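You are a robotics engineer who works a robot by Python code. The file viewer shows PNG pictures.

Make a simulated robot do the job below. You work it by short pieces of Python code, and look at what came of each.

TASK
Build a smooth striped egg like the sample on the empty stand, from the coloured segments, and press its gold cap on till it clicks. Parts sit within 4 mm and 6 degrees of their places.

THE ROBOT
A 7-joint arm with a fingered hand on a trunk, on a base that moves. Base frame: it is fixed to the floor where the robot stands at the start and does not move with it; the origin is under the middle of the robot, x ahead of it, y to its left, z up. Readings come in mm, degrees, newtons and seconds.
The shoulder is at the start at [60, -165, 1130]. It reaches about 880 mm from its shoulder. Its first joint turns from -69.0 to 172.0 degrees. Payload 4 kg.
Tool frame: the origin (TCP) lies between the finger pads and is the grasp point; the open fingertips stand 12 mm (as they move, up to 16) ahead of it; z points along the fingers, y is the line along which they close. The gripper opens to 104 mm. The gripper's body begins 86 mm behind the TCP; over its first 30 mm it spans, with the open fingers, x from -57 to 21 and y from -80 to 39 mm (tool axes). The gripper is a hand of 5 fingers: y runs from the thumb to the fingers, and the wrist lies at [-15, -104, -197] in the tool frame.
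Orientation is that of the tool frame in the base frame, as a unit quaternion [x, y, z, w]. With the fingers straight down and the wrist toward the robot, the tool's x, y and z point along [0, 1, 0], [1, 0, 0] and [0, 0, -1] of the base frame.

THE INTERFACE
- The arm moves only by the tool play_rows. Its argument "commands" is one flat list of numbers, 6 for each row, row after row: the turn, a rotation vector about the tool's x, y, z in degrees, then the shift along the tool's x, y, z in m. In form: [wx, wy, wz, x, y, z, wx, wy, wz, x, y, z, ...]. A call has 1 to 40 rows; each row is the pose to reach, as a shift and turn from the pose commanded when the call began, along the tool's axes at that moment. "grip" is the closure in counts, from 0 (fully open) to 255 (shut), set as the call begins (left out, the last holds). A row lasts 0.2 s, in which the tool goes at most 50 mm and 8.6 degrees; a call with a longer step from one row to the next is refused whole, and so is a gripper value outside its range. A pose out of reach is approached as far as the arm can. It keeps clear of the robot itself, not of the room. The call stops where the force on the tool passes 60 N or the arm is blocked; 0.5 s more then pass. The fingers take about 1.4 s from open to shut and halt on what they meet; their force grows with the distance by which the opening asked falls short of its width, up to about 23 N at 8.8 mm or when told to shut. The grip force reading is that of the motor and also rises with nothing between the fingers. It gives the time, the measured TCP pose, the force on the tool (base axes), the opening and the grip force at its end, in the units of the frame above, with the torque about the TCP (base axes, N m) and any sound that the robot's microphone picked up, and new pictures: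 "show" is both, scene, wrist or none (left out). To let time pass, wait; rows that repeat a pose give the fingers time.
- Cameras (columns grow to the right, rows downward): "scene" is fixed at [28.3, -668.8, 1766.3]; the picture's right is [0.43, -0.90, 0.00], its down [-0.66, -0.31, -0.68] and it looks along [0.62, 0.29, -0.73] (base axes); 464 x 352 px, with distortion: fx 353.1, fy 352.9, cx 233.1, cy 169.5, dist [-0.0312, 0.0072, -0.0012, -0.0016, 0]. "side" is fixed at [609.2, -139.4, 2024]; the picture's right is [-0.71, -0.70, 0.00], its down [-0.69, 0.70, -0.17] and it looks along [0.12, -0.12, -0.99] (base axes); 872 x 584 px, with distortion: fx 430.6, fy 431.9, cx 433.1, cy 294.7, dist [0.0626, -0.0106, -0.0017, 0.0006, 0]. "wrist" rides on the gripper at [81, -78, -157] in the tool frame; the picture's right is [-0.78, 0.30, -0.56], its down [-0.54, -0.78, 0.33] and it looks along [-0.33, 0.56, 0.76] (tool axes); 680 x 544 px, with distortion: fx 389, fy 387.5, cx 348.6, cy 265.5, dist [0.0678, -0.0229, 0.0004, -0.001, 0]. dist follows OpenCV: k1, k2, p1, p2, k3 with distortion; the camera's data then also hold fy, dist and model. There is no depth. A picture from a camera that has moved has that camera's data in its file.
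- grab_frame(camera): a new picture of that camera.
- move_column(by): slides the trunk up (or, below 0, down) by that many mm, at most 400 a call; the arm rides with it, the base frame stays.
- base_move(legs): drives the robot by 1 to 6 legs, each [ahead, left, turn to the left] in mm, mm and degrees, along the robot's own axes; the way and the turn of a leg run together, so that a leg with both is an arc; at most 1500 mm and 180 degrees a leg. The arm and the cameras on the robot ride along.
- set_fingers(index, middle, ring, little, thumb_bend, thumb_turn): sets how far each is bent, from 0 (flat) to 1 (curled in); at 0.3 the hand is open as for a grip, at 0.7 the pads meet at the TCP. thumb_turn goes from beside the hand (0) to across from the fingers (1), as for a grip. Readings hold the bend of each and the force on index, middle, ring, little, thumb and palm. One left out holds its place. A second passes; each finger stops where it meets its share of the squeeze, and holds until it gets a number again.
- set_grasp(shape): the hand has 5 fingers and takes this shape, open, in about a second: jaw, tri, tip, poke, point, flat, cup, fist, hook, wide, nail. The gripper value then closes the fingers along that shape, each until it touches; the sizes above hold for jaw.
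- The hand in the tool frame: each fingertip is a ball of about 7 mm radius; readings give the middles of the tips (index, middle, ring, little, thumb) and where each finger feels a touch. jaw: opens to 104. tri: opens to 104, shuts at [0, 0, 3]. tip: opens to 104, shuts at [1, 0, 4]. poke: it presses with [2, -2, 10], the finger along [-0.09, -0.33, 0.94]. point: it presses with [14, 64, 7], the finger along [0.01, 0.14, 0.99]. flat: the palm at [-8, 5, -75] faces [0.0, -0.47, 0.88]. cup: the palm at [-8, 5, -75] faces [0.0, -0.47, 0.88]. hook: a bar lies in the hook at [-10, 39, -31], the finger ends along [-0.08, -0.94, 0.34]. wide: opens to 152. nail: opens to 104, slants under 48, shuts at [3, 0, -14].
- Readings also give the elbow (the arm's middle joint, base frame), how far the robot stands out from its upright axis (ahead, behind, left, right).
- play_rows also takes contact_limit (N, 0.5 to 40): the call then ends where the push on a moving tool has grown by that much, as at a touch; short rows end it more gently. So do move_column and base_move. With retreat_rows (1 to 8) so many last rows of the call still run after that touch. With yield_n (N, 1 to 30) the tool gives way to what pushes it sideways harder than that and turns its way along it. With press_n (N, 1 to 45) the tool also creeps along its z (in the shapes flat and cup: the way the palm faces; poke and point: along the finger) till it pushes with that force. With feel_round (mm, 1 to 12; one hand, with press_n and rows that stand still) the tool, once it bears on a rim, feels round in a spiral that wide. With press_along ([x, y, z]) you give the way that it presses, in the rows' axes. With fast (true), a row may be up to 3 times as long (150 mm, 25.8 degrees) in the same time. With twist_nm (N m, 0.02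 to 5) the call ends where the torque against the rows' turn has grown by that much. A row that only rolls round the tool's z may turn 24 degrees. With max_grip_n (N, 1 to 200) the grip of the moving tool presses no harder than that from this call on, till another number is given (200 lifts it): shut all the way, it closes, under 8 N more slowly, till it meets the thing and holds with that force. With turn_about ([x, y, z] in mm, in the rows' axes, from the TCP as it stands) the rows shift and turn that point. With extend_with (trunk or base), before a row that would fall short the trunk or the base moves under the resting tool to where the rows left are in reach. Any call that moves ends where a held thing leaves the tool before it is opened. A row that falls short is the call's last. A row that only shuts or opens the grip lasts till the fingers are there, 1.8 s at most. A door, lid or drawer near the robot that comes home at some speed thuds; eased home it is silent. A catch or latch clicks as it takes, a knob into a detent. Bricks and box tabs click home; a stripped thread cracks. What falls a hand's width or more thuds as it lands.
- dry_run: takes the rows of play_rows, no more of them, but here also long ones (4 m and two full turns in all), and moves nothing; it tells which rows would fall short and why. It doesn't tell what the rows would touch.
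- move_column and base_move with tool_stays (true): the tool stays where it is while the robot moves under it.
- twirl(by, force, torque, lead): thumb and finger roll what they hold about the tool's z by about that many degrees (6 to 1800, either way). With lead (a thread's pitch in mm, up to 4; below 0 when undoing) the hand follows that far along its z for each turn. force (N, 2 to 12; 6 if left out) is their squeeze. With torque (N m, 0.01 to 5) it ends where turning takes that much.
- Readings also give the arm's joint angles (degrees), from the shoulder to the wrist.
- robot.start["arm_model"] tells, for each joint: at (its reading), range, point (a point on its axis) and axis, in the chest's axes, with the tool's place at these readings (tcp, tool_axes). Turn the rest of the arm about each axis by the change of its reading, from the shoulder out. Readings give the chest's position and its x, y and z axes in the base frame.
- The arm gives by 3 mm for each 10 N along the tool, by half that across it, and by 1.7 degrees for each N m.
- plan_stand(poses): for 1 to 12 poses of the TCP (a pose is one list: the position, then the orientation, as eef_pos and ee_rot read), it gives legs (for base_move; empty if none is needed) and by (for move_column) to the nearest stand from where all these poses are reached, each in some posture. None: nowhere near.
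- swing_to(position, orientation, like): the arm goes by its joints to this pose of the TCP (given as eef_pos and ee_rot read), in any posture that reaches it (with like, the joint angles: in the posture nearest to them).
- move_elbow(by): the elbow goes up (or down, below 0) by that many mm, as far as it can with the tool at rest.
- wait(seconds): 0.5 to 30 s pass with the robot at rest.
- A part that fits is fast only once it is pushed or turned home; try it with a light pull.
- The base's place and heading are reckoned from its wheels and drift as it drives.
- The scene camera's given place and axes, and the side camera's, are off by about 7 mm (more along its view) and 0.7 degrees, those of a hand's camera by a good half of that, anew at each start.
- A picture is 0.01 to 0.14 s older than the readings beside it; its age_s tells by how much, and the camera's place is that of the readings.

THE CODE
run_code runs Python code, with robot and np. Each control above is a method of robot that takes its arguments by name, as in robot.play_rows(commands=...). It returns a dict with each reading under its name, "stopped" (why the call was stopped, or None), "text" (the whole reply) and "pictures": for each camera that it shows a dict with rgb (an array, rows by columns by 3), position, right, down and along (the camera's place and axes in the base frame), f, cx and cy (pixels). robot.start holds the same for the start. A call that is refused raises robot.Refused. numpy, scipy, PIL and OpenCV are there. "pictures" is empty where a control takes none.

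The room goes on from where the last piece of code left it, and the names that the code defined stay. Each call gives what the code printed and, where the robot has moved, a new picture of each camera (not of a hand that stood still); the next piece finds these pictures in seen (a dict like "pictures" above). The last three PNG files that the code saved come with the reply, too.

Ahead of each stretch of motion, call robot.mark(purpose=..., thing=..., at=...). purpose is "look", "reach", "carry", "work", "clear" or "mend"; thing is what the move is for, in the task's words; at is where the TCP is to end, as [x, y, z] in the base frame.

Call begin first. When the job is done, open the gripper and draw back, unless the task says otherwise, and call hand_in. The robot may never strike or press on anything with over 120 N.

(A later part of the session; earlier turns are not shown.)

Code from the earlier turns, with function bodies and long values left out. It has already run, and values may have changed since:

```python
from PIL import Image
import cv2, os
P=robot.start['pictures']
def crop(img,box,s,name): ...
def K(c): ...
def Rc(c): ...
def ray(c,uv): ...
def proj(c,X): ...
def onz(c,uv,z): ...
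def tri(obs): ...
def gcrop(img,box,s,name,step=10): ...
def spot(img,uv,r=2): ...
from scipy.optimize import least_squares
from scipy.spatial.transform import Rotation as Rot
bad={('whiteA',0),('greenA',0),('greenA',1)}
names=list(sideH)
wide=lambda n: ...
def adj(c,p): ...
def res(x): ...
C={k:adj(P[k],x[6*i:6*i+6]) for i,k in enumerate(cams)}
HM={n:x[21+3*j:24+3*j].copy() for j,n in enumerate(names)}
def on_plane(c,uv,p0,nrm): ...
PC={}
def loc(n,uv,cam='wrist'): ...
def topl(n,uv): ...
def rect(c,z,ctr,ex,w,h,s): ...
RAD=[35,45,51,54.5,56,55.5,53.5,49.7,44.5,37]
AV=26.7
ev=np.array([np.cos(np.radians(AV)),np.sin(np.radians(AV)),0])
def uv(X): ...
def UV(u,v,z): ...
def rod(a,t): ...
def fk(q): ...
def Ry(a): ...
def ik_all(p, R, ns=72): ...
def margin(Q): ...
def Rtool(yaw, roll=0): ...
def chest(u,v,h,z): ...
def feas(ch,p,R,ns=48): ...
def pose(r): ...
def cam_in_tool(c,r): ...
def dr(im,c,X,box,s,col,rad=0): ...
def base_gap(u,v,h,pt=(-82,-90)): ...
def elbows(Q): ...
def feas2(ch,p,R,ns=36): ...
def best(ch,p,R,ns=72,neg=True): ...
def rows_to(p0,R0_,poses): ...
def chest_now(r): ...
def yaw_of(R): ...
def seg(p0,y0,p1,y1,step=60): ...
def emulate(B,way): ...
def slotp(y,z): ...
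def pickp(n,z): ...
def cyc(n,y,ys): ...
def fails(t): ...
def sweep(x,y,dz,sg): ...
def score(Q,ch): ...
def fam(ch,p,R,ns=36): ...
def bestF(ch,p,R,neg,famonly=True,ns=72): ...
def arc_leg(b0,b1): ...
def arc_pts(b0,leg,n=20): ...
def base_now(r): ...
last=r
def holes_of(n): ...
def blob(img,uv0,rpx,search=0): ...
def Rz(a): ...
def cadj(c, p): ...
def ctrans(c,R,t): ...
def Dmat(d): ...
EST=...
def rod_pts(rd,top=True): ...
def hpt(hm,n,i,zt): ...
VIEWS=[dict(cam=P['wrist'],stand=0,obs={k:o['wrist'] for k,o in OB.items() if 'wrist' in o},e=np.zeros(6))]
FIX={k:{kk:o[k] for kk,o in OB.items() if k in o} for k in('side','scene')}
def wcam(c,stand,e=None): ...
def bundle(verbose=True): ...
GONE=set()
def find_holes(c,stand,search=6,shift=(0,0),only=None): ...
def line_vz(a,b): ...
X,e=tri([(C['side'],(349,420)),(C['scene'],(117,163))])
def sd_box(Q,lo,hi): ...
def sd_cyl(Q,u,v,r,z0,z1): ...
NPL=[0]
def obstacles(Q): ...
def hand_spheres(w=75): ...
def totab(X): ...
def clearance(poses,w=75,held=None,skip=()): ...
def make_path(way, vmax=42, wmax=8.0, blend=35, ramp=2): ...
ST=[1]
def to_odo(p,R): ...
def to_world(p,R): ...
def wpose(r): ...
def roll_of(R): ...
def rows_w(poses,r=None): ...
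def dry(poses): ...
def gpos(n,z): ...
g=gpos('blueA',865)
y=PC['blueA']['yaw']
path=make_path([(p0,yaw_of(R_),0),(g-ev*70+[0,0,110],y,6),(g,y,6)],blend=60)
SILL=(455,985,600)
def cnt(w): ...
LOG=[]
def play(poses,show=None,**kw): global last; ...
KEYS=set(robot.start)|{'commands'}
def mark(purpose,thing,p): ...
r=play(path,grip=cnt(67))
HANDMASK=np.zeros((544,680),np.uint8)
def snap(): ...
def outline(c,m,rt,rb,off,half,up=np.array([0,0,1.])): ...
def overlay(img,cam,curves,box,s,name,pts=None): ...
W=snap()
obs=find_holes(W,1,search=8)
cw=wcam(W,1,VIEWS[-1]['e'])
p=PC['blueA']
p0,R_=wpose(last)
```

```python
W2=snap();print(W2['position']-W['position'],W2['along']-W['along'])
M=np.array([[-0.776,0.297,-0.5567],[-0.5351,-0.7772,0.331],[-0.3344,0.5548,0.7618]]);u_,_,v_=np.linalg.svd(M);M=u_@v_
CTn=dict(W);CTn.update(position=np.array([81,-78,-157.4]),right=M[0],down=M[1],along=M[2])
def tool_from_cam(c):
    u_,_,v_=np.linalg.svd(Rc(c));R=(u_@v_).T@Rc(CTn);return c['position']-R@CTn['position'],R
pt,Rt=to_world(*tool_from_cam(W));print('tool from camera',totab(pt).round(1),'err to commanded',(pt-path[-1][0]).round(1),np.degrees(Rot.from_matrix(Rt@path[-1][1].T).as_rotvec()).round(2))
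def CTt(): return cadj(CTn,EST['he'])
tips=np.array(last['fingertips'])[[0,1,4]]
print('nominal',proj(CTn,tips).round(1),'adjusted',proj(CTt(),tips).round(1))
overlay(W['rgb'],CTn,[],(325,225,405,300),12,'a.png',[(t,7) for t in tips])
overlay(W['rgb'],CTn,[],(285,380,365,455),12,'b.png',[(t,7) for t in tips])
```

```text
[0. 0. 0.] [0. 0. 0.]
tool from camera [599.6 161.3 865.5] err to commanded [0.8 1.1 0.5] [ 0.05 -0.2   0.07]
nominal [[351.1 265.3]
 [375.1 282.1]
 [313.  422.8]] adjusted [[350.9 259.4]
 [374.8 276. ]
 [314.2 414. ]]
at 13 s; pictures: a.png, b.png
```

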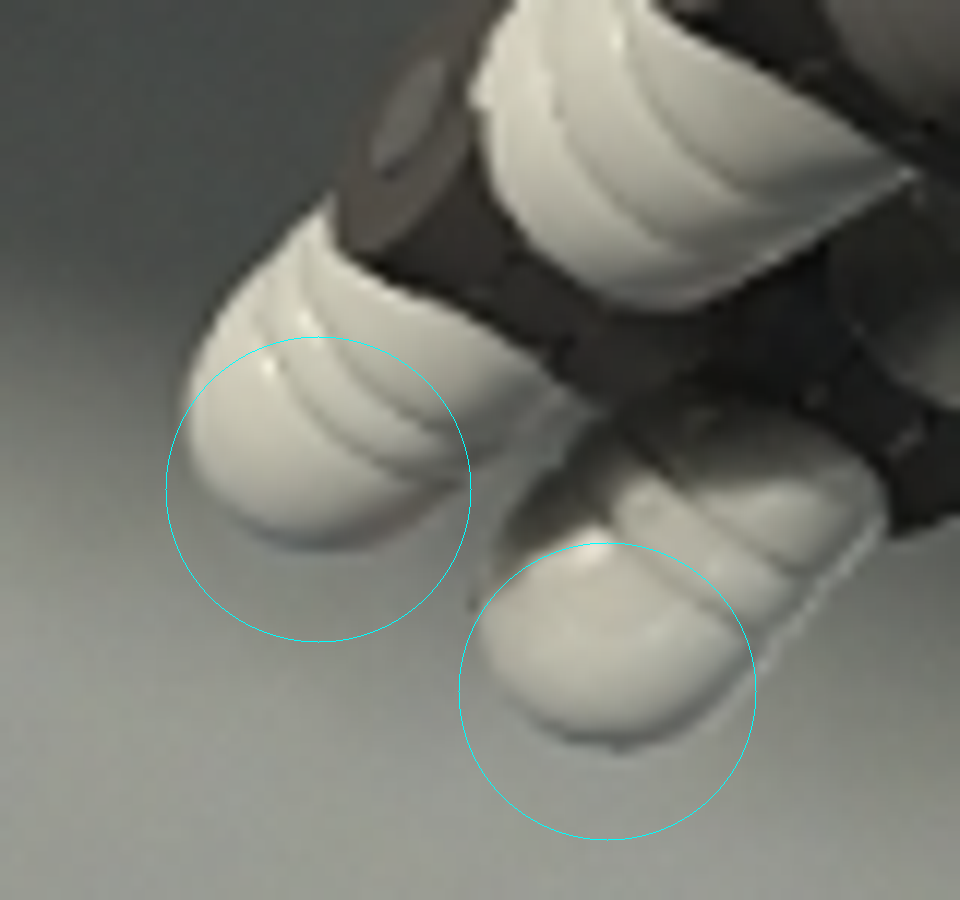

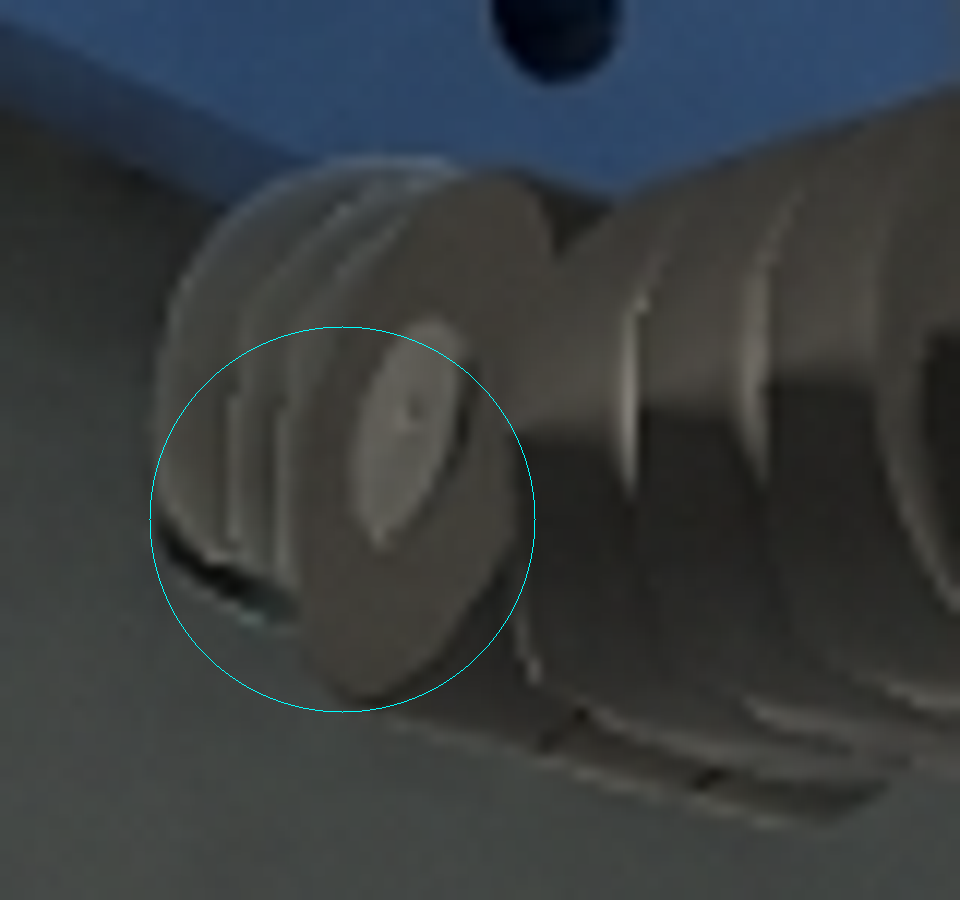

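```python
import inspect
from scipy.ndimage import map_coordinates
TIPOBS=[(tips[0],(352.4,257.8)),(tips[1],(376.6,274.5)),(tips[2],(315.8,411.6))]
def bundle(verbose=True):
    sts=[s for s in EST['D'] if s]
    x0=np.r_[EST['side'],EST['scene'],EST['he'],EST['zt'],EST['rod'],np.concatenate([HM[n] for n in names]),np.concatenate([EST['D'][s] for s in sts]),np.concatenate([v['e'] for v in VIEWS])]
    o1=24+54;o2=o1+3*len(sts)
    def unpack(x): return {n:x[24+3*j:27+3*j] for j,n in enumerate(names)},{0:np.zeros(3),**{s:x[o1+3*j:o1+3*j+3] for j,s in enumerate(sts)}}
    def res(x,per=False):
        H,D=unpack(x);r=[x[0:3]/5,x[3:6]/.45,x[6:9]/5,x[9:12]/.45,x[12:15]/2.5,x[15:18]/.3];pv=[]
        r.append(((proj(cadj(CTn,x[12:18]),[a for a,b in TIPOBS])-[b for a,b in TIPOBS])/1.5).ravel())
        PT={(n,i):hpt(H[n],n,i,x[18]) for n in names for i in(0,1)}
        for a,tp in(('tip',True),('foot',False)):
            for i,X in enumerate(rod_pts(x[19:24],tp)): PT[a,i]=X
        for i,k in enumerate(('side','scene')):
            ks=list(FIX[k]);w=np.array([.6 if(a in bad or a[0] in('tip','foot')) else .15 for a in ks])
            r.append(((proj(adj(P[k],x[6*i:6*i+6]),[PT[a] for a in ks])-[FIX[k][a] for a in ks])/w[:,None]).ravel())
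        for j,v in enumerate(VIEWS):
            e=x[o2+6*j:o2+6*j+6];c=ctrans(cadj(cadj(v['cam'],x[12:18]),e),*Dmat(D[v['stand']]))
            ks=list(v['obs']);w=np.array([.6 if a[0] in('tip','foot') else .3 for a in ks])
            d=proj(c,[PT[a] for a in ks])-[v['obs'][a] for a in ks];pv.append(d)
            r+=[(d/w[:,None]).ravel(),e[:3]/1.0,e[3:]/.18]
        return pv if per else np.concatenate(r)
    S=least_squares(res,x0,loss='soft_l1',f_scale=2,x_scale='jac',max_nfev=15);x=S.x;H,D=unpack(x)
    EST.update(side=x[:6],scene=x[6:12],he=x[12:18],zt=x[18],rod=x[19:24],D=D)
    for j,v in enumerate(VIEWS): v['e']=x[o2+6*j:o2+6*j+6]
    for n in names:
        HM[n]=H[n].copy();p=PC[n];m=np.array([-np.sin(H[n][2]),np.cos(H[n][2]),0]);m*=np.sign(m@p['m'])
        p['m']=m;p['c']=np.r_[H[n][:2],x[18]]-m*p['off'];p['yaw']=(np.degrees(np.arctan2(m[1],m[0]))-AV+180)%360-180
    for k in('side','scene'): C[k]=adj(P[k],EST[k])
    if verbose:
        sd=np.sqrt(np.diag(np.linalg.pinv(S.jac.T@S.jac)))
        print('he',EST['he'].round(2),'+-',sd[12:18].round(2),'zt',round(x[18],2),'+-',sd[18].round(2),'rod',x[19:24].round(2),'D',{s:D[s].round(2) for s in sts})
        print('view rms',[round(float(np.sqrt((d**2).mean())),2) for d in res(x,True)][-8:],'last e',VIEWS[-1]['e'].round(2))
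bundle()
def sample(img,q):
    return np.stack([map_coordinates(img[...,c],[q[...,1],q[...,0]],order=1,mode='nearest') for c in range(3)],-1)
def edge_search(img,q,nrm,L):
    s=np.arange(-L-1,L+1.01,.25);pr=sample(img,q[:,None]+nrm[:,None]*s[None,:,None])
    g=np.linalg.norm(pr[:,4:]-pr[:,:-4],axis=2);s=s[2:-2]
    i=(g*np.exp(-.5*(s/(L*1.2))**2)).argmax(1);out=np.zeros(len(q));st=np.zeros(len(q))
    for j in range(len(q)):
        a,b=max(i[j]-5,0),min(i[j]+6,len(s));w=np.clip(g[j,a:b]-.5*g[j,i[j]],0,None);out[j]=(w*s[a:b]).sum()/(w.sum()+1e-9);st[j]=g[j,i[j]]
    return out,st
def piece_pts(p,dr_=0,gap=0,rh=3.5):
    # piece axes: x along the flat face, y to the arc, z down; origin at the circle's middle on the top face
    rt=p['rt']+dr_;th=np.linspace(.06,np.pi-.06,70);xs=np.linspace(-.93,.93,40)*p['rt'];ph=np.linspace(0,2*np.pi,16,endpoint=False)
    X=[np.c_[rt*np.cos(th),rt*np.sin(th)],np.c_[xs,xs*0+gap]]+[np.c_[s*p['half']+rh*np.cos(ph),p['off']+rh*np.sin(ph)] for s in(-1,1)]
    T=[np.c_[-np.sin(th),np.cos(th)],np.c_[xs*0+1,xs*0]]+[np.c_[-np.sin(ph),np.cos(ph)]]*2
    X=np.vstack(X);T=np.vstack(T);return np.c_[X,np.zeros(len(X))],np.c_[T,np.zeros(len(X))]
def hand_mask(r):
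    m=np.zeros((544,680),np.uint8);c=CTt()
    cv2.fillPoly(m,[np.array([(400,195),(500,175),(680,280),(680,544),(580,544),(490,395),(400,452),(362,420),(364,375),(382,325),(425,295)])],1)
    t=np.array(r['fingertips'])
    for k,base,rr in[(0,(9,t[0][1]+8,-35),8.5),(1,(-10,t[1][1]+8,-35),8.5),(4,(0,min(t[4][1]+10,-18)-4,-42),11)]:
        for a in np.linspace(0,1,8):
            X=t[k]*(1-a)+np.array(base)*a;q=proj(c,X)[0];cv2.circle(m,(int(q[0]),int(q[1])),int((rr+2*a)*389/((X-c['position'])@c['along'])),1,-1)
    return m
def fit_piece(img,p,t0,R0_,mask,sig,fit_shape=False,Ls=(5,3,2,1.5)):
    c=CTt();im=img.astype(np.float32);x=np.zeros(9);sg=np.r_[sig,(1,1,.3) if fit_shape else(.15,.1,.1)]
    def model(x):
        X,T=piece_pts(p,p.get('dr',0)+x[6],p.get('gap',0)+x[7],3.5+x[8]);R=Rot.from_rotvec(np.radians(x[3:6])).as_matrix()@R0_
        ctr=np.array([0,20.,0]);return (X-ctr)@R.T+R0_@ctr+t0+x[:3],T@R.T,R,t0+x[:3]+R0_@ctr-R@ctr
    for L in Ls:
        X,T,_,_=model(x);q=proj(c,X);d=proj(c,X+T*.1)-q;d/=np.linalg.norm(d,axis=1,keepdims=True);nrm=np.c_[d[:,1],-d[:,0]]
        qi=np.clip(q.round().astype(int),0,[679,543]);o,st=edge_search(im,q,nrm,L)
        ok=(mask[qi[:,1],qi[:,0]]==0)&(st>5)&(np.abs(o)<L+.3);tg=q+nrm*o[:,None]
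        f=lambda x:np.r_[(((proj(c,model(x)[0])-tg)*nrm).sum(1)/.35)[ok],x/sg]
        rho=lambda z:np.array([np.where(np.arange(len(z))<ok.sum(),a,b) for a,b in zip((2*np.log1p(z/2),1/(1+z/2),-.5/(1+z/2)**2),(z,z*0+1,z*0))])
        Sx=least_squares(f,x,loss=rho);x=Sx.x
    _,_,R,t=model(x);e=f(x)[:-9]*.35
    return dict(t=t,R=R,x=x,n=int(ok.sum()),nin=int((np.abs(e)<.6).sum()),med=float(np.median(np.abs(e))),sd=np.sqrt(np.diag(np.linalg.pinv(Sx.jac.T@Sx.jac))))
def piece_frame(m): z=np.array([0,0,-1.]);return np.c_[np.cross(m,z),m,z]
def curves_tool(p,t,R): return outline(t+R[:,1]*0,R[:,1],p['rt']+p.get('dr',0),p['rb'],p['off'],p['half'],-R[:,2])
def tool_est(W,cmd=None):
    a=to_world(*tool_from_cam(W));b=wpose(last);L=[a,b]+([cmd] if cmd else [])
    return np.mean([l[0] for l in L],0),Rot.from_matrix([l[1] for l in L]).mean().as_matrix()
def look_piece(n,W,cmd,name='a.png'):
    p=PC[n];pt,Rt=tool_est(W,cmd);t0=Rt.T@(p['c']-pt);R0_=Rt.T@piece_frame(p['m']);c=CTt();mask=hand_mask(last)
    # start from the holes
    sh=[]
    for s in(-1,1):
        X=t0+R0_@[s*p['half'],p['off'],0];q=proj(c,X)[0]
        if mask[int(q[1]),int(q[0])]: continue
        b=blob(W['rgb'],q,3.4*389/((X-c['position'])@c['along']),14)
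        if b and b[2]>.25: sh.append(on_plane(c,b[0],X,R0_[:,2])[0]-X)
    if sh: t0=t0+np.mean(sh,0)
    F=fit_piece(W['rgb'],p,t0,R0_,mask,[3,3,1.5,.25,.25,2],True)
    cw_=pt+Rt@F['t'];m=Rt@F['R'][:,1];m[2]=0;m/=np.linalg.norm(m)
    print(n,'holes',len(sh),'shift',(cw_-p['c']).round(1),'dyaw',np.degrees(np.cross(p['m'],m)[2]).round(2),'shape',F['x'][6:].round(2),'n',F['n'],F['nin'],'med',round(F['med'],2),'sd',F['sd'][:6].round(2))
    q=proj(c,F['t']+F['R'][:,1]*20)[0].astype(int);box=(max(q[0]-130,0),max(q[1]-100,0),min(q[0]+130,680),min(q[1]+100,544))
    pp=dict(p,dr=F['x'][6]);overlay(W['rgb'],c,curves_tool(pp,F['t'],F['R']),box,3,name)
    return dict(F,c=cw_,m=m,pt=pt,Rt=Rt)
L1=look_piece('blueA',W,path[-1])
```

```text
he [-1.43  2.48 -2.09 -0.44  0.17  0.11] +- [0.64 0.76 1.33 0.17 0.15 0.18] zt 812.13 +- 1.62 rod [ 641.44 -397.83   26.56  970.63  834.86] D {1: array([ 8.97, -5.78, -0.23])}
view rms [0.18, 0.1, 0.1] last e [-0.44  0.17  0.28 -0.01 -0.06  0.03]
blueA holes 1 shift [-0.3 -0.8  0.6] dyaw 0.14 shape [0.  0.2 0. ] n 96 96 med 0.08 sd [0.33 0.28 0.82 0.22 0.21 0.15]
at 13 s; pictures: a.png
```

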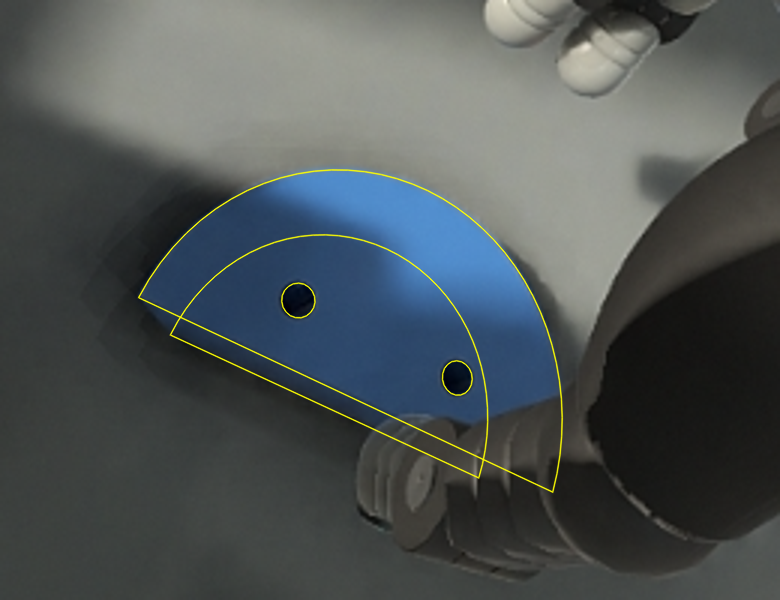

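```python
PITCH=-2.
def Rtool(yaw,roll=0):
    a=np.radians(yaw+AV);y=np.array([np.cos(a),np.sin(a),0]);z=np.array([0,0,-1.])
    return np.c_[np.cross(y,z),y,z]@rod(np.array([0,1.,0]),np.radians(roll))@rod(np.array([1.,0,0]),np.radians(PITCH))
def yaw_m(m): return (np.degrees(np.arctan2(m[1],m[0]))-AV+180)%360-180
CUR=[None]
def play(poses,frm=None,quiet=False,**kw):
    global last
    p0,R_=frm or CUR[0] or wpose(last)
    r=robot.play_rows(commands=rows_to(p0,R_,poses),**kw);last=r;LOG.append(r)
    p,R=wpose(r);pe,Re=poses[-1];CUR[0]=None if r['stopped'] else poses[-1]
    if not quiet or r['stopped']: print('t',r['time'],'stop',r['stopped'],'tcp',totab(p).round(1),'yaw',round(yaw_of(R),1),'err',(p-pe).round(1),'F',r['force'],'w',r['width'],'ff',r['finger forces'],'q',np.round(r['joint angles']).astype(int),{k:r[k] for k in r if k not in KEYS and 'joints allow' not in k})
    return r
def dry(poses,frm=None):
    p0,R_=frm or CUR[0] or wpose(last)
    return robot.dry_run(commands=rows_to(p0,R_,poses))['text'].split('\nfingertips')[0]
def lerpR(Ra,Rb,t): return Rot.from_rotvec(Rot.from_matrix(Rb@Ra.T).as_rotvec()*t).as_matrix()@Ra
PC['blueA'].update(gap=.2,dr=0.)
g=L1['c']+L1['m']*21.5;Rg=Rtool(yaw_m(L1['m']),6);pt,Rt=L1['pt'],L1['Rt']
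zs=[860,855,850,845,840,835,830,825,820,816.5,814,812.5,811.5,810.7,810,809.3,808.6,807.9,807.2,806.5]
poses=[(np.r_[(pt+(g-pt)*min(1,(i+1)/4))[:2],z],lerpR(Rt,Rg,min(1,(i+1)/4))) for i,z in enumerate(zs)]
print(clearance(poses,67))
r=play(poses,frm=(pt,Rt),contact_limit=2.5);print(r['text'])
```

```text
{'sample': (23, 'row', 10, 'sph', 20)}
t 16.6 stop stopped in row 15: the force on the tool changed by as much as was asked; the commanded pose now lies on the row's line, as far along as the tool got tcp [596.  157.9 813.5] yaw -94.7 err [0.2 2.2 7. ] F [0.1, 0.8, 0.1] w 67.1 ff [0.0, 0.0, 0.0, 0.0, 0.0, 0.0] q [-19  70  -4 104  32 -95 136] {'stopped in row 15': "the force on the tool changed by as much as was asked; the commanded pose now lies on the row's line, as far along as the tool got"}
time: 16.6
eef_pos: [1046.2, -852.1, 813.5]
ee_rot: [0.98, 0.193, 0.055, 0.005]
force: [0.1, 0.8, 0.1]
torque: [-0.03, 0.02, -0.01]
width: 67.1
finger_force: 0.0
shape: tri
bend: [0.44, 0.44, 0.95, 0.96, 0.45, 0.99]
finger forces: [0.0, 0.0, 0.0, 0.0, 0.0, 0.0]
fingertips: [[8.7, 40.8, 4.3], [-8.8, 40.6, 4.2], [-24.6, -7.3, -55.4], [-36.7, -8.0, -61.4], [0.1, -41.5, 2.2]]
joint angles: [-19.2, 69.7, -4.2, 104.5, 31.7, -95.4, 135.9]
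elbow: [812.2, -1019.5, 1109.3]
joints allow a turn about the tool's z of: [60.0, -90.0]
trunk travel left (down, up): [-724.0, 186.0]
robot x, y, heading: [430.9, -719.0, 46.9]
stands out: [391.0, 240.0, 240.0, 599.0]
chest position: [436.3, -722.2, 1229.3]
chest axes: [[0.6841, 0.7294, -0.0009], [-0.7294, 0.6841, 0.0041], [0.0036, -0.0022, 1.0]]
stopped in row 15: the force on the tool changed by as much as was asked; the commanded pose now lies on the row's line, as far along as the tool got
at 17 s; pictures: scene, wrist, side
```

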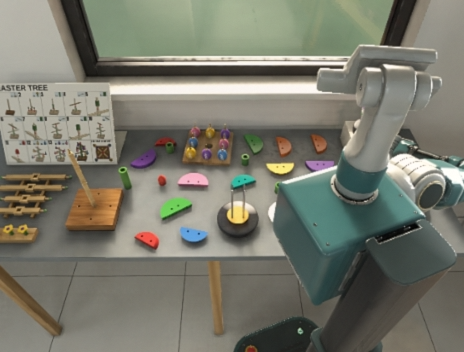

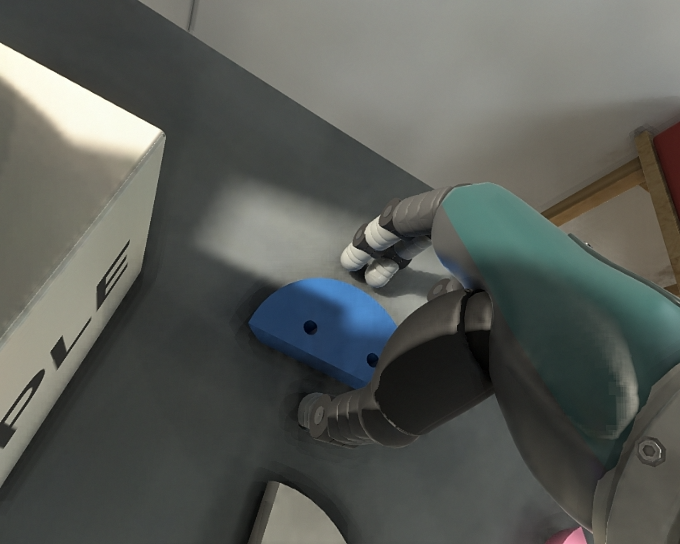

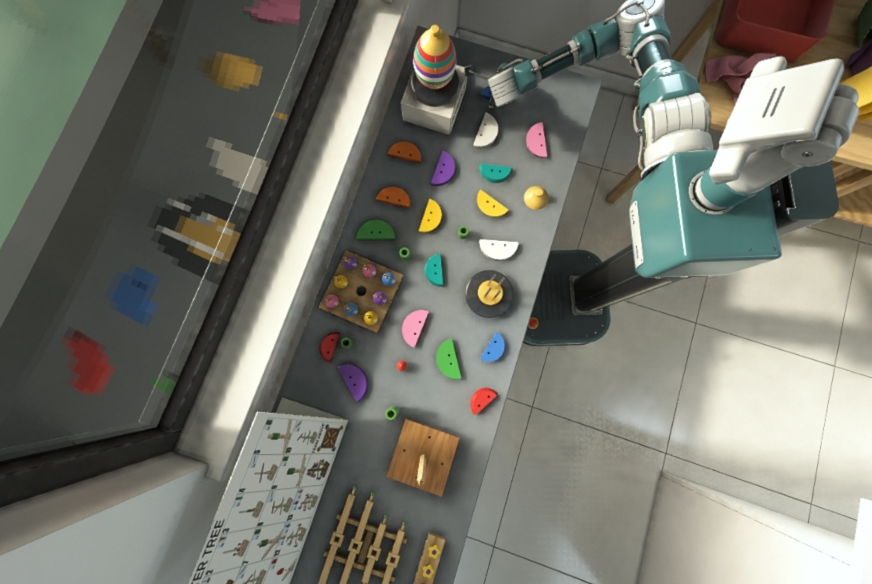

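```python
W=snap();print('cam-derived',totab(to_world(*tool_from_cam(W))[0]).round(1),'target',totab(g).round(1))
L2=look_piece('blueA',W,None)
print('piece in tool',L2['t'].round(1),np.degrees(Rot.from_matrix(L2['R']).as_rotvec()).round(1))
for t in np.array(last['fingertips'])[[0,1,4]]: print((L2['R'].T@(t-L2['t'])).round(1))
```

```text
cam-derived [597.2 156.5 812.3] target [597.8 156.7 812.7]
blueA holes 1 shift [-0.3 -0.5 -0.2] dyaw -0.06 shape [-0.01  0.04  0.  ] n 88 88 med 0.07 sd [0.3  0.29 0.63 0.2  0.2  0.14]
piece in tool [ -0.5 -20.5   0.3] [ 1.8 -6.  -0. ]
[ 9.4 61.4  1.1]
[-8.  61.2  2.9]
[  0.8 -20.9   2.5]
at 17 s; pictures: a.png
```

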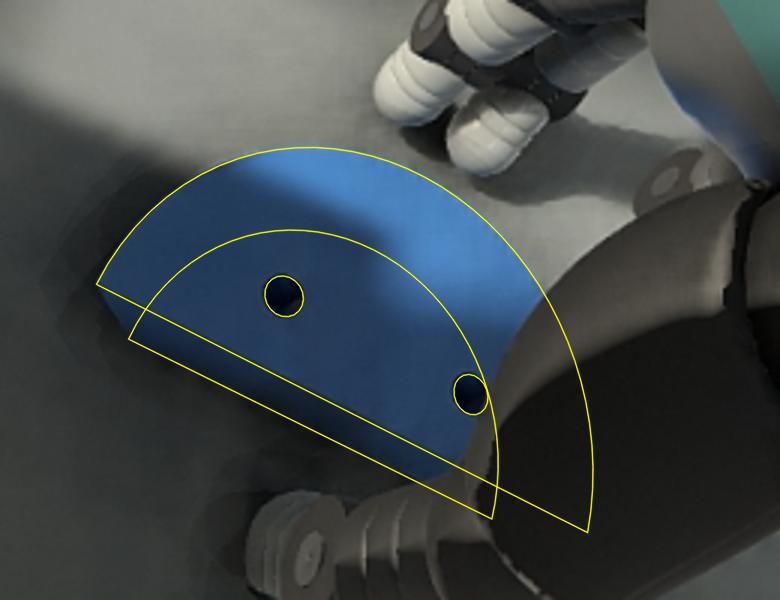

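```python
r=robot.play_rows(commands=[0.]*6*6,press_n=3);last=r;CUR[0]=None;print(r['text'])
W=snap();print('cam-derived',totab(to_world(*tool_from_cam(W))[0]).round(1),totab(wpose(r)[0]).round(1))
L2=look_piece('blueA',W,None)
for t in np.array(last['fingertips'])[[0,1,4]]: print((L2['R'].T@(t-L2['t'])).round(1))
```

```text
time: 18.0
eef_pos: [1046.1, -851.8, 813.1]
ee_rot: [0.979, 0.194, 0.056, 0.003]
force: [-0.3, -0.7, 5.8]
mean force: [0.06, -0.24, 2.86]
torque: [0.17, 0.1, -0.02]
width: 67.1
finger_force: 0.0
shape: tri
bend: [0.44, 0.44, 0.95, 0.96, 0.45, 0.99]
finger forces: [0.0, 0.0, 0.0, 0.1, 4.3, 0.1]
fingertips: [[8.7, 40.8, 4.3], [-8.8, 40.6, 4.2], [-24.6, -7.3, -55.4], [-36.7, -8.0, -61.4], [0.1, -41.5, 2.2]]
touch: [-, -, -, -, [-5.9, -45.2, 11.6]]
joint angles: [-19.2, 69.6, -4.1, 104.4, 31.7, -95.3, 135.9]
elbow: [810.1, -1020.9, 1107.6]
joints allow a turn about the tool's z of: [60.0, -90.0]
trunk travel left (down, up): [-724.0, 186.0]
robot x, y, heading: [430.9, -719.0, 46.9]
stands out: [391.0, 240.0, 240.0, 599.0]
chest position: [436.0, -723.8, 1228.8]
chest axes: [[0.6842, 0.7293, -0.0006], [-0.7293, 0.6841, 0.0039], [0.0032, -0.0022, 1.0]]
cam-derived [597.7 157.8 813.6] [595.7 157.9 813.1]
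blueA holes 1 shift [ 0.6 -0.6  0.3] dyaw -0.01 shape [0.03 0.01 0.01] n 88 88 med 0.05 sd [0.29 0.28 0.61 0.2  0.2  0.14]
[ 9.2 61.   1.2]
[-8.2 60.8  3. ]
[  0.7 -21.3   2.4]
at 18 s; pictures: scene, wrist, side, a.png
```

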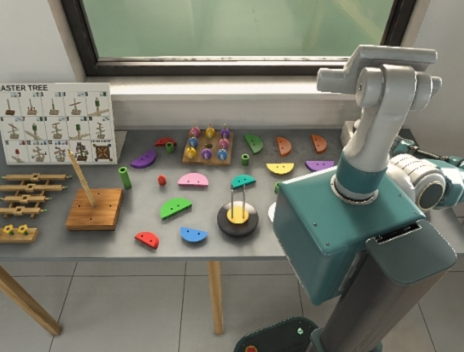

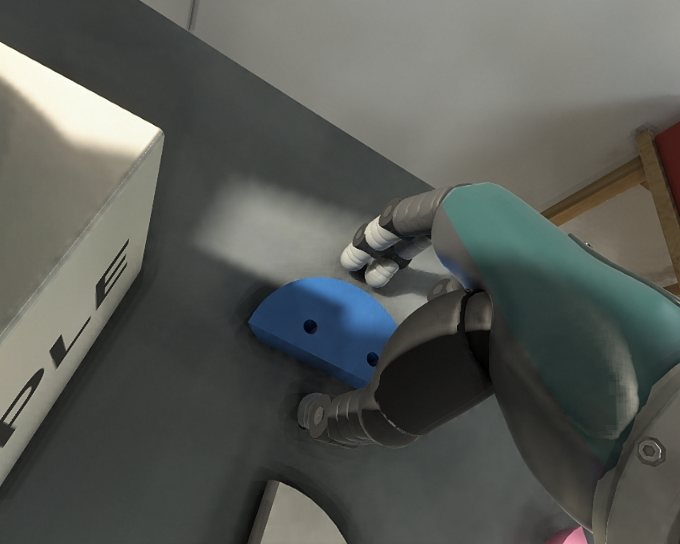

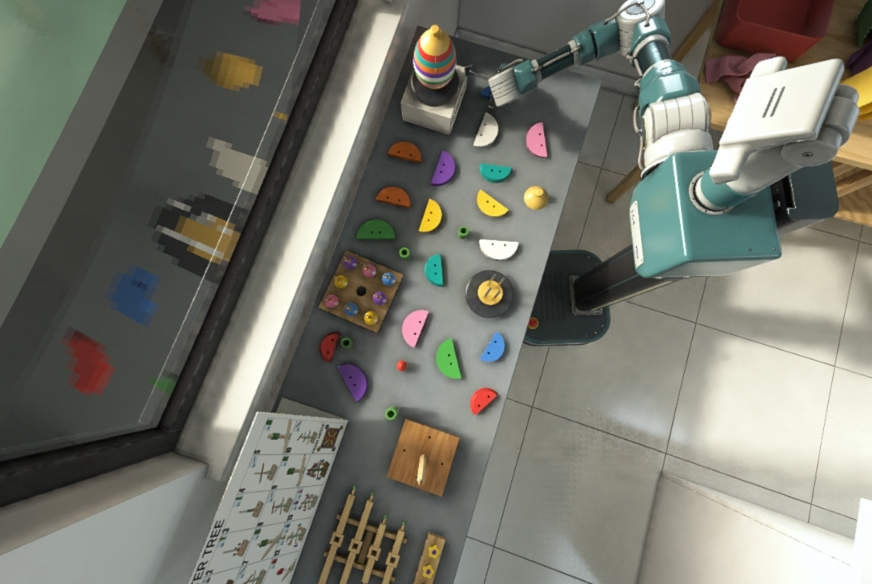

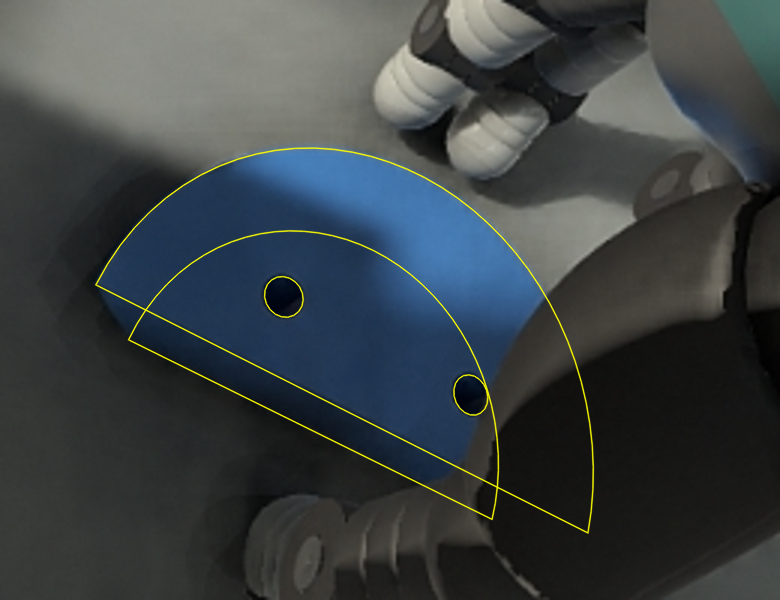

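```python
PITCH=0.
def holes_px(n,F):
    p=PC[n];X=np.array([F['t']+F['R']@[s*p['half'],p['off'],0] for s in(-1,1)]);q=proj(CTt(),X)
    a=HM[n][2];sgn=np.cross(p['m'],[0,0,-1.])@[np.cos(a),np.sin(a),0]
    return {(n,0):q[0],(n,1):q[1]} if sgn>0 else {(n,0):q[1],(n,1):q[0]}
VIEWS.append(dict(cam=W,stand=1,obs=holes_px('blueA',L2),e=np.zeros(6)))
robot.play_rows(commands=[1,0,0,0,0,-.0003, 2,0,0,0,0,-.0005])
r=robot.play_rows(commands=[0.]*6,grip=255,max_grip_n=10);last=r;CUR[0]=None;print(r['text'])
W=snap()
```

```text
time: 20.6
eef_pos: [1046.6, -853.3, 813.3]
ee_rot: [0.979, 0.197, 0.052, -0.008]
force: [0.9, -1.7, 4.3]
mean force: [0.22, -0.87, 2.73]
torque: [-0.16, 0.01, 0.02]
width: 38.2
finger_force: 0.1
shape: tri
bend: [0.6, 0.55, 0.95, 0.96, 0.53, 1.0]
finger forces: [0.1, 4.1, 0.0, 0.0, 0.3, 0.0]
fingertips: [[8.8, 21.2, 3.4], [-8.2, 25.9, 3.6], [-24.6, -7.3, -55.4], [-36.7, -8.0, -61.4], [0.7, -31.4, 2.6]]
touch: [-, [-12.3, 25.2, 12.2], -, -, -]
joint angles: [-21.4, 70.3, -2.0, 104.5, 33.2, -93.6, 135.2]
elbow: [809.4, -1024.5, 1114.3]
joints allow a turn about the tool's z of: [60.0, -90.0]
trunk travel left (down, up): [-724.0, 186.0]
robot x, y, heading: [430.9, -719.1, 46.9]
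stands out: [387.0, 240.0, 240.0, 594.0]
chest position: [435.9, -723.9, 1228.8]
chest axes: [[0.6842, 0.7293, -0.0004], [-0.7293, 0.6842, 0.0039], [0.0031, -0.0023, 1.0]]
at 21 s; pictures: scene, wrist, side
```

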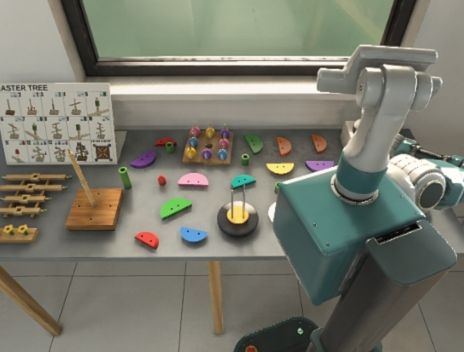

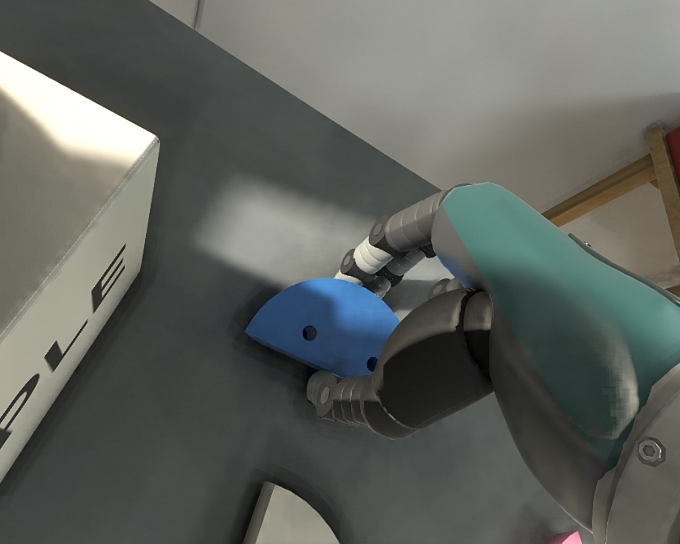

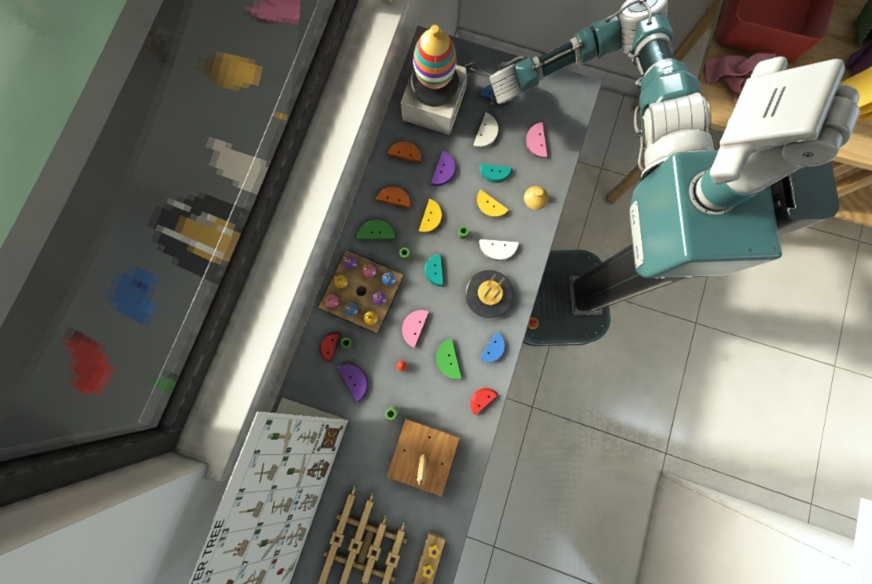

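```python
def fit_held(n,W,t0,R0_,name='a.png',starts=((0,0),),sig=(3,3,2,8,4,4)):
    p=PC[n];c=CTt();mask=hand_mask(last);best_=None
    for ax,dz in starts:
        R1=Rot.from_rotvec(np.radians([ax,0,0])).as_matrix()@R0_;t1=t0+[0,0,dz];sh=[]
        for s in(1,):
            X=t1+R1@[s*p['half'],p['off'],0];q=proj(c,X)[0]
            b=blob(W['rgb'],q,3.4*389/((X-c['position'])@c['along']),14)
            if b and b[2]>.2: sh.append(on_plane(c,b[0],X,R1[:,2])[0]-X)
        if sh: t1=t1+np.mean(sh,0)
        F=fit_piece(W['rgb'],p,t1,R1,mask,sig,False,Ls=(8,5,3,2,1.5))
        if best_ is None or F['nin']>best_['nin']: best_=F
    F=best_
    print(n,'in tool',F['t'].round(1),np.degrees(Rot.from_matrix(F['R']).as_rotvec()).round(1),'n',F['n'],F['nin'],'med',round(F['med'],2),'sd',F['sd'][:6].round(2))
    overlay(W['rgb'],c,curves_tool(p,F['t'],F['R']),(200,230,440,440),4,name)
    return F
W=snap()
F=fit_held('blueA',W,np.array([-.5,-23,0]),Rot.from_rotvec(np.radians([0,-6,0])).as_matrix(),starts=((0,0),(-8,0),(-15,0)))
for t in np.array(last['fingertips'])[[0,1,4]]: print((F['R'].T@(t-F['t'])).round(1))
```

```text
blueA in tool [ -1.  -23.1   1.3] [-10.8  -5.3  -2.3] n 62 60 med 0.08 sd [0.33 0.36 0.78 1.03 0.6  0.22]
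[ 8.6 43.6  9.5]
[-8.5 47.4 12.1]
[ 2.1 -8.3 -0.5]
at 21 s; pictures: a.png
```

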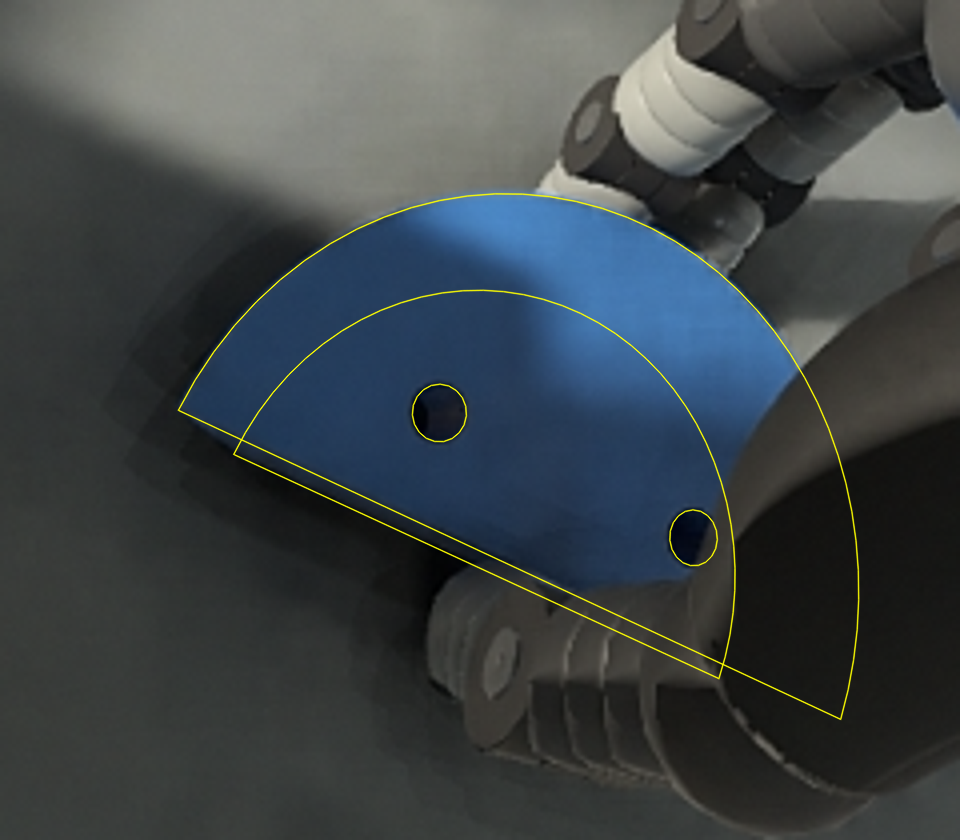

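```python
mark('mend','blue segment',np.r_[g[:2],815])
robot.play_rows(commands=[-1.2,0,0,0,0,-.0012, -2.4,0,0,0,0,-.002, -3.5,0,0,0,0,-.0026],grip=cnt(58))
r=robot.play_rows(commands=[0.]*6,grip=255,max_grip_n=10);last=r;CUR[0]=None;print(r['text'])
W=snap()
F=fit_held('blueA',W,np.array([-.5,-22,1]),Rot.from_rotvec(np.radians([3.5,-6,0])).as_matrix(),starts=((0,0),(-8,0)))
for t in np.array(last['fingertips'])[[0,1,4]]: print((F['R'].T@(t-F['t'])).round(1))
```

```text
time: 23.4
eef_pos: [1044.7, -851.9, 813.4]
ee_rot: [0.979, 0.196, 0.056, 0.019]
force: [-0.4, -0.7, -0.7]
mean force: [-0.01, 0.06, 0.38]
torque: [-0.01, 0.02, 0.02]
width: 35.2
finger_force: 9.5
shape: tri
bend: [0.58, 0.59, 0.96, 0.97, 0.55, 1.0]
finger forces: [0.8, 0.6, 0.0, 0.0, 1.4, 0.0]
fingertips: [[9.7, 22.1, 3.5], [-9.5, 22.3, 2.4], [-25.2, -7.1, -55.8], [-36.8, -8.3, -63.5], [0.1, -24.8, 2.7]]
touch: [[8.3, 16.4, 2.1], [-6.8, 16.2, 1.1], -, -, [0.8, -18.9, -0.2]]
joint angles: [-17.7, 69.4, -5.8, 104.8, 30.4, -97.3, 135.9]
elbow: [813.4, -1020.3, 1109.3]
joints allow a turn about the tool's z of: [60.0, -90.0]
trunk travel left (down, up): [-724.0, 186.0]
robot x, y, heading: [430.9, -719.0, 46.9]
stands out: [394.0, 240.0, 240.0, 589.0]
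chest position: [436.5, -723.7, 1228.8]
chest axes: [[0.6841, 0.7294, -0.0009], [-0.7294, 0.6841, 0.0041], [0.0036, -0.0021, 1.0]]
blueA in tool [ -0.5 -21.3   2.4] [-6.9 -6.  -1.9] n 58 58 med 0.08 sd [0.33 0.38 0.81 0.88 0.48 0.2 ]
[ 9.1 43.3  5.3]
[-10.1  42.9   6.2]
[ 0.7 -3.5 -0.2]
at 23 s; pictures: scene, wrist, side, a.png
```

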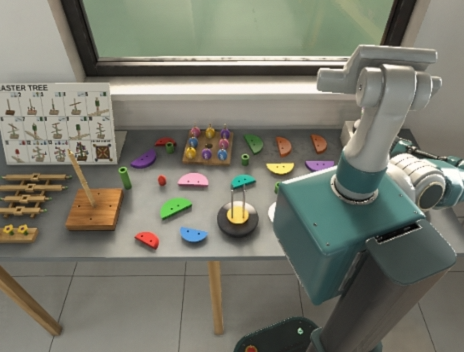

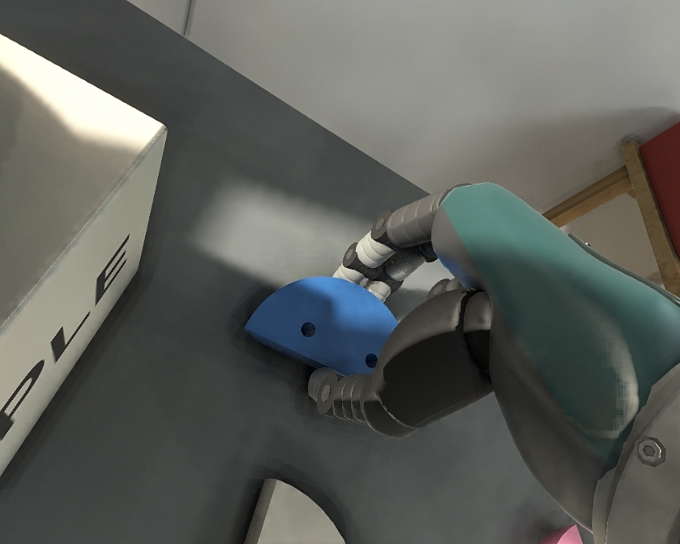

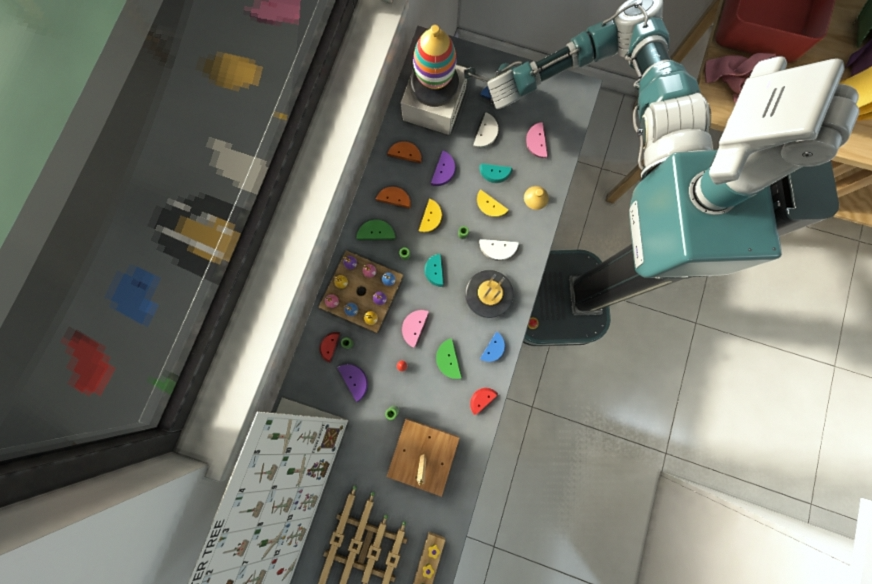

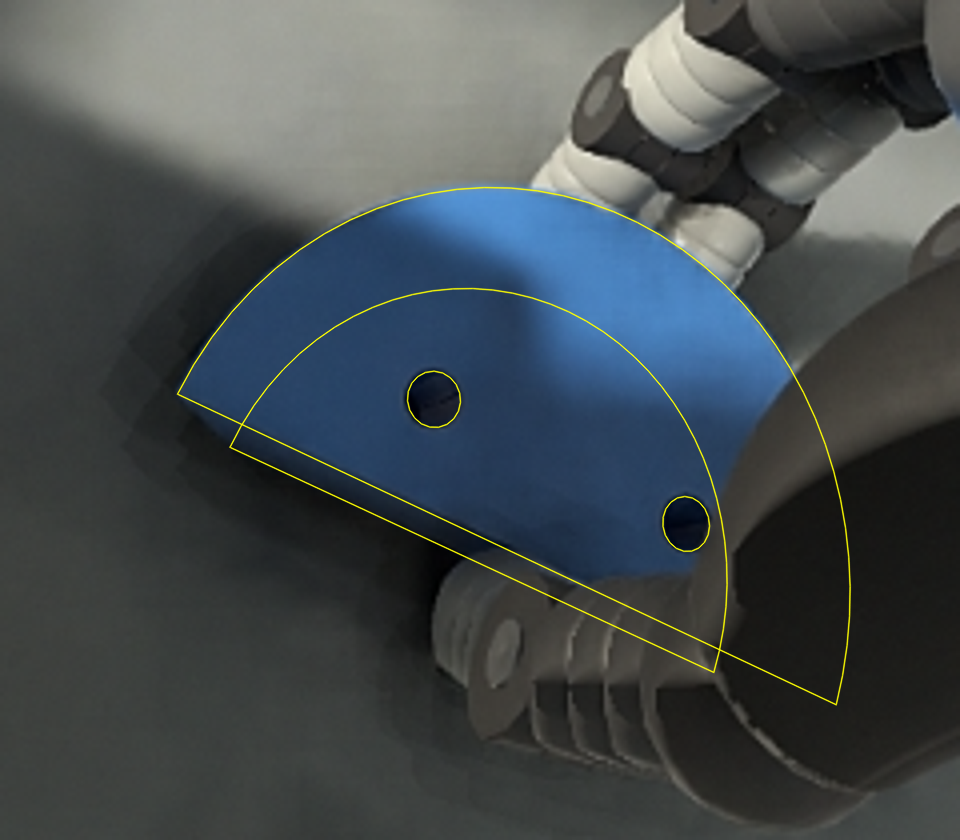

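```python
r=robot.wait(seconds=0.5);last=r;print(r['text'])
W=snap()
F=fit_held('blueA',W,F['t'],F['R'])
print(totab(to_world(*tool_from_cam(W))[0]).round(1))
gcrop(W['rgb'],(235,235,425,425),6,'b.png')
```

```text
time: 23.9
eef_pos: [1044.6, -851.9, 813.4]
ee_rot: [0.979, 0.196, 0.056, 0.019]
force: [0.0, 0.9, 0.0]
mean force: [0.2, 0.22, 0.24]
torque: [0.02, 0.0, -0.01]
width: 24.7
finger_force: 9.8
shape: tri
bend: [0.66, 0.65, 0.99, 1.0, 0.61, 1.0]
finger forces: [0.5, 0.6, 1.4, 0.1, 1.6, 0.0]
fingertips: [[8.6, 13.5, 3.2], [-8.4, 16.4, 2.2], [-24.6, -7.4, -60.4], [-36.4, -8.2, -67.6], [1.0, -13.7, 0.8]]
touch: [[9.3, 21.8, -24.4], [-9.9, 11.1, -2.3], [-26.8, 9.0, -36.4], -, [0.8, -7.8, -4.3]]
joint angles: [-17.7, 69.4, -5.8, 104.8, 30.4, -97.3, 135.9]
elbow: [813.4, -1020.3, 1109.3]
trunk travel left (down, up): [-724.0, 186.0]
robot x, y, heading: [430.9, -719.0, 46.9]
stands out: [394.0, 240.0, 240.0, 585.0]
chest position: [436.5, -723.7, 1228.8]
chest axes: [[0.6841, 0.7294, -0.0009], [-0.7294, 0.6841, 0.0041], [0.0036, -0.0021, 1.0]]
blueA in tool [ -2.9 -22.3  -1.8] [ 3.2 -5.5  4. ] n 12 9 med 0.17 sd [0.65 0.76 1.44 2.42 3.11 1.52]
[596.  157.3 816.5]
at 24 s; pictures: scene, wrist, side, a.png, b.png
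```

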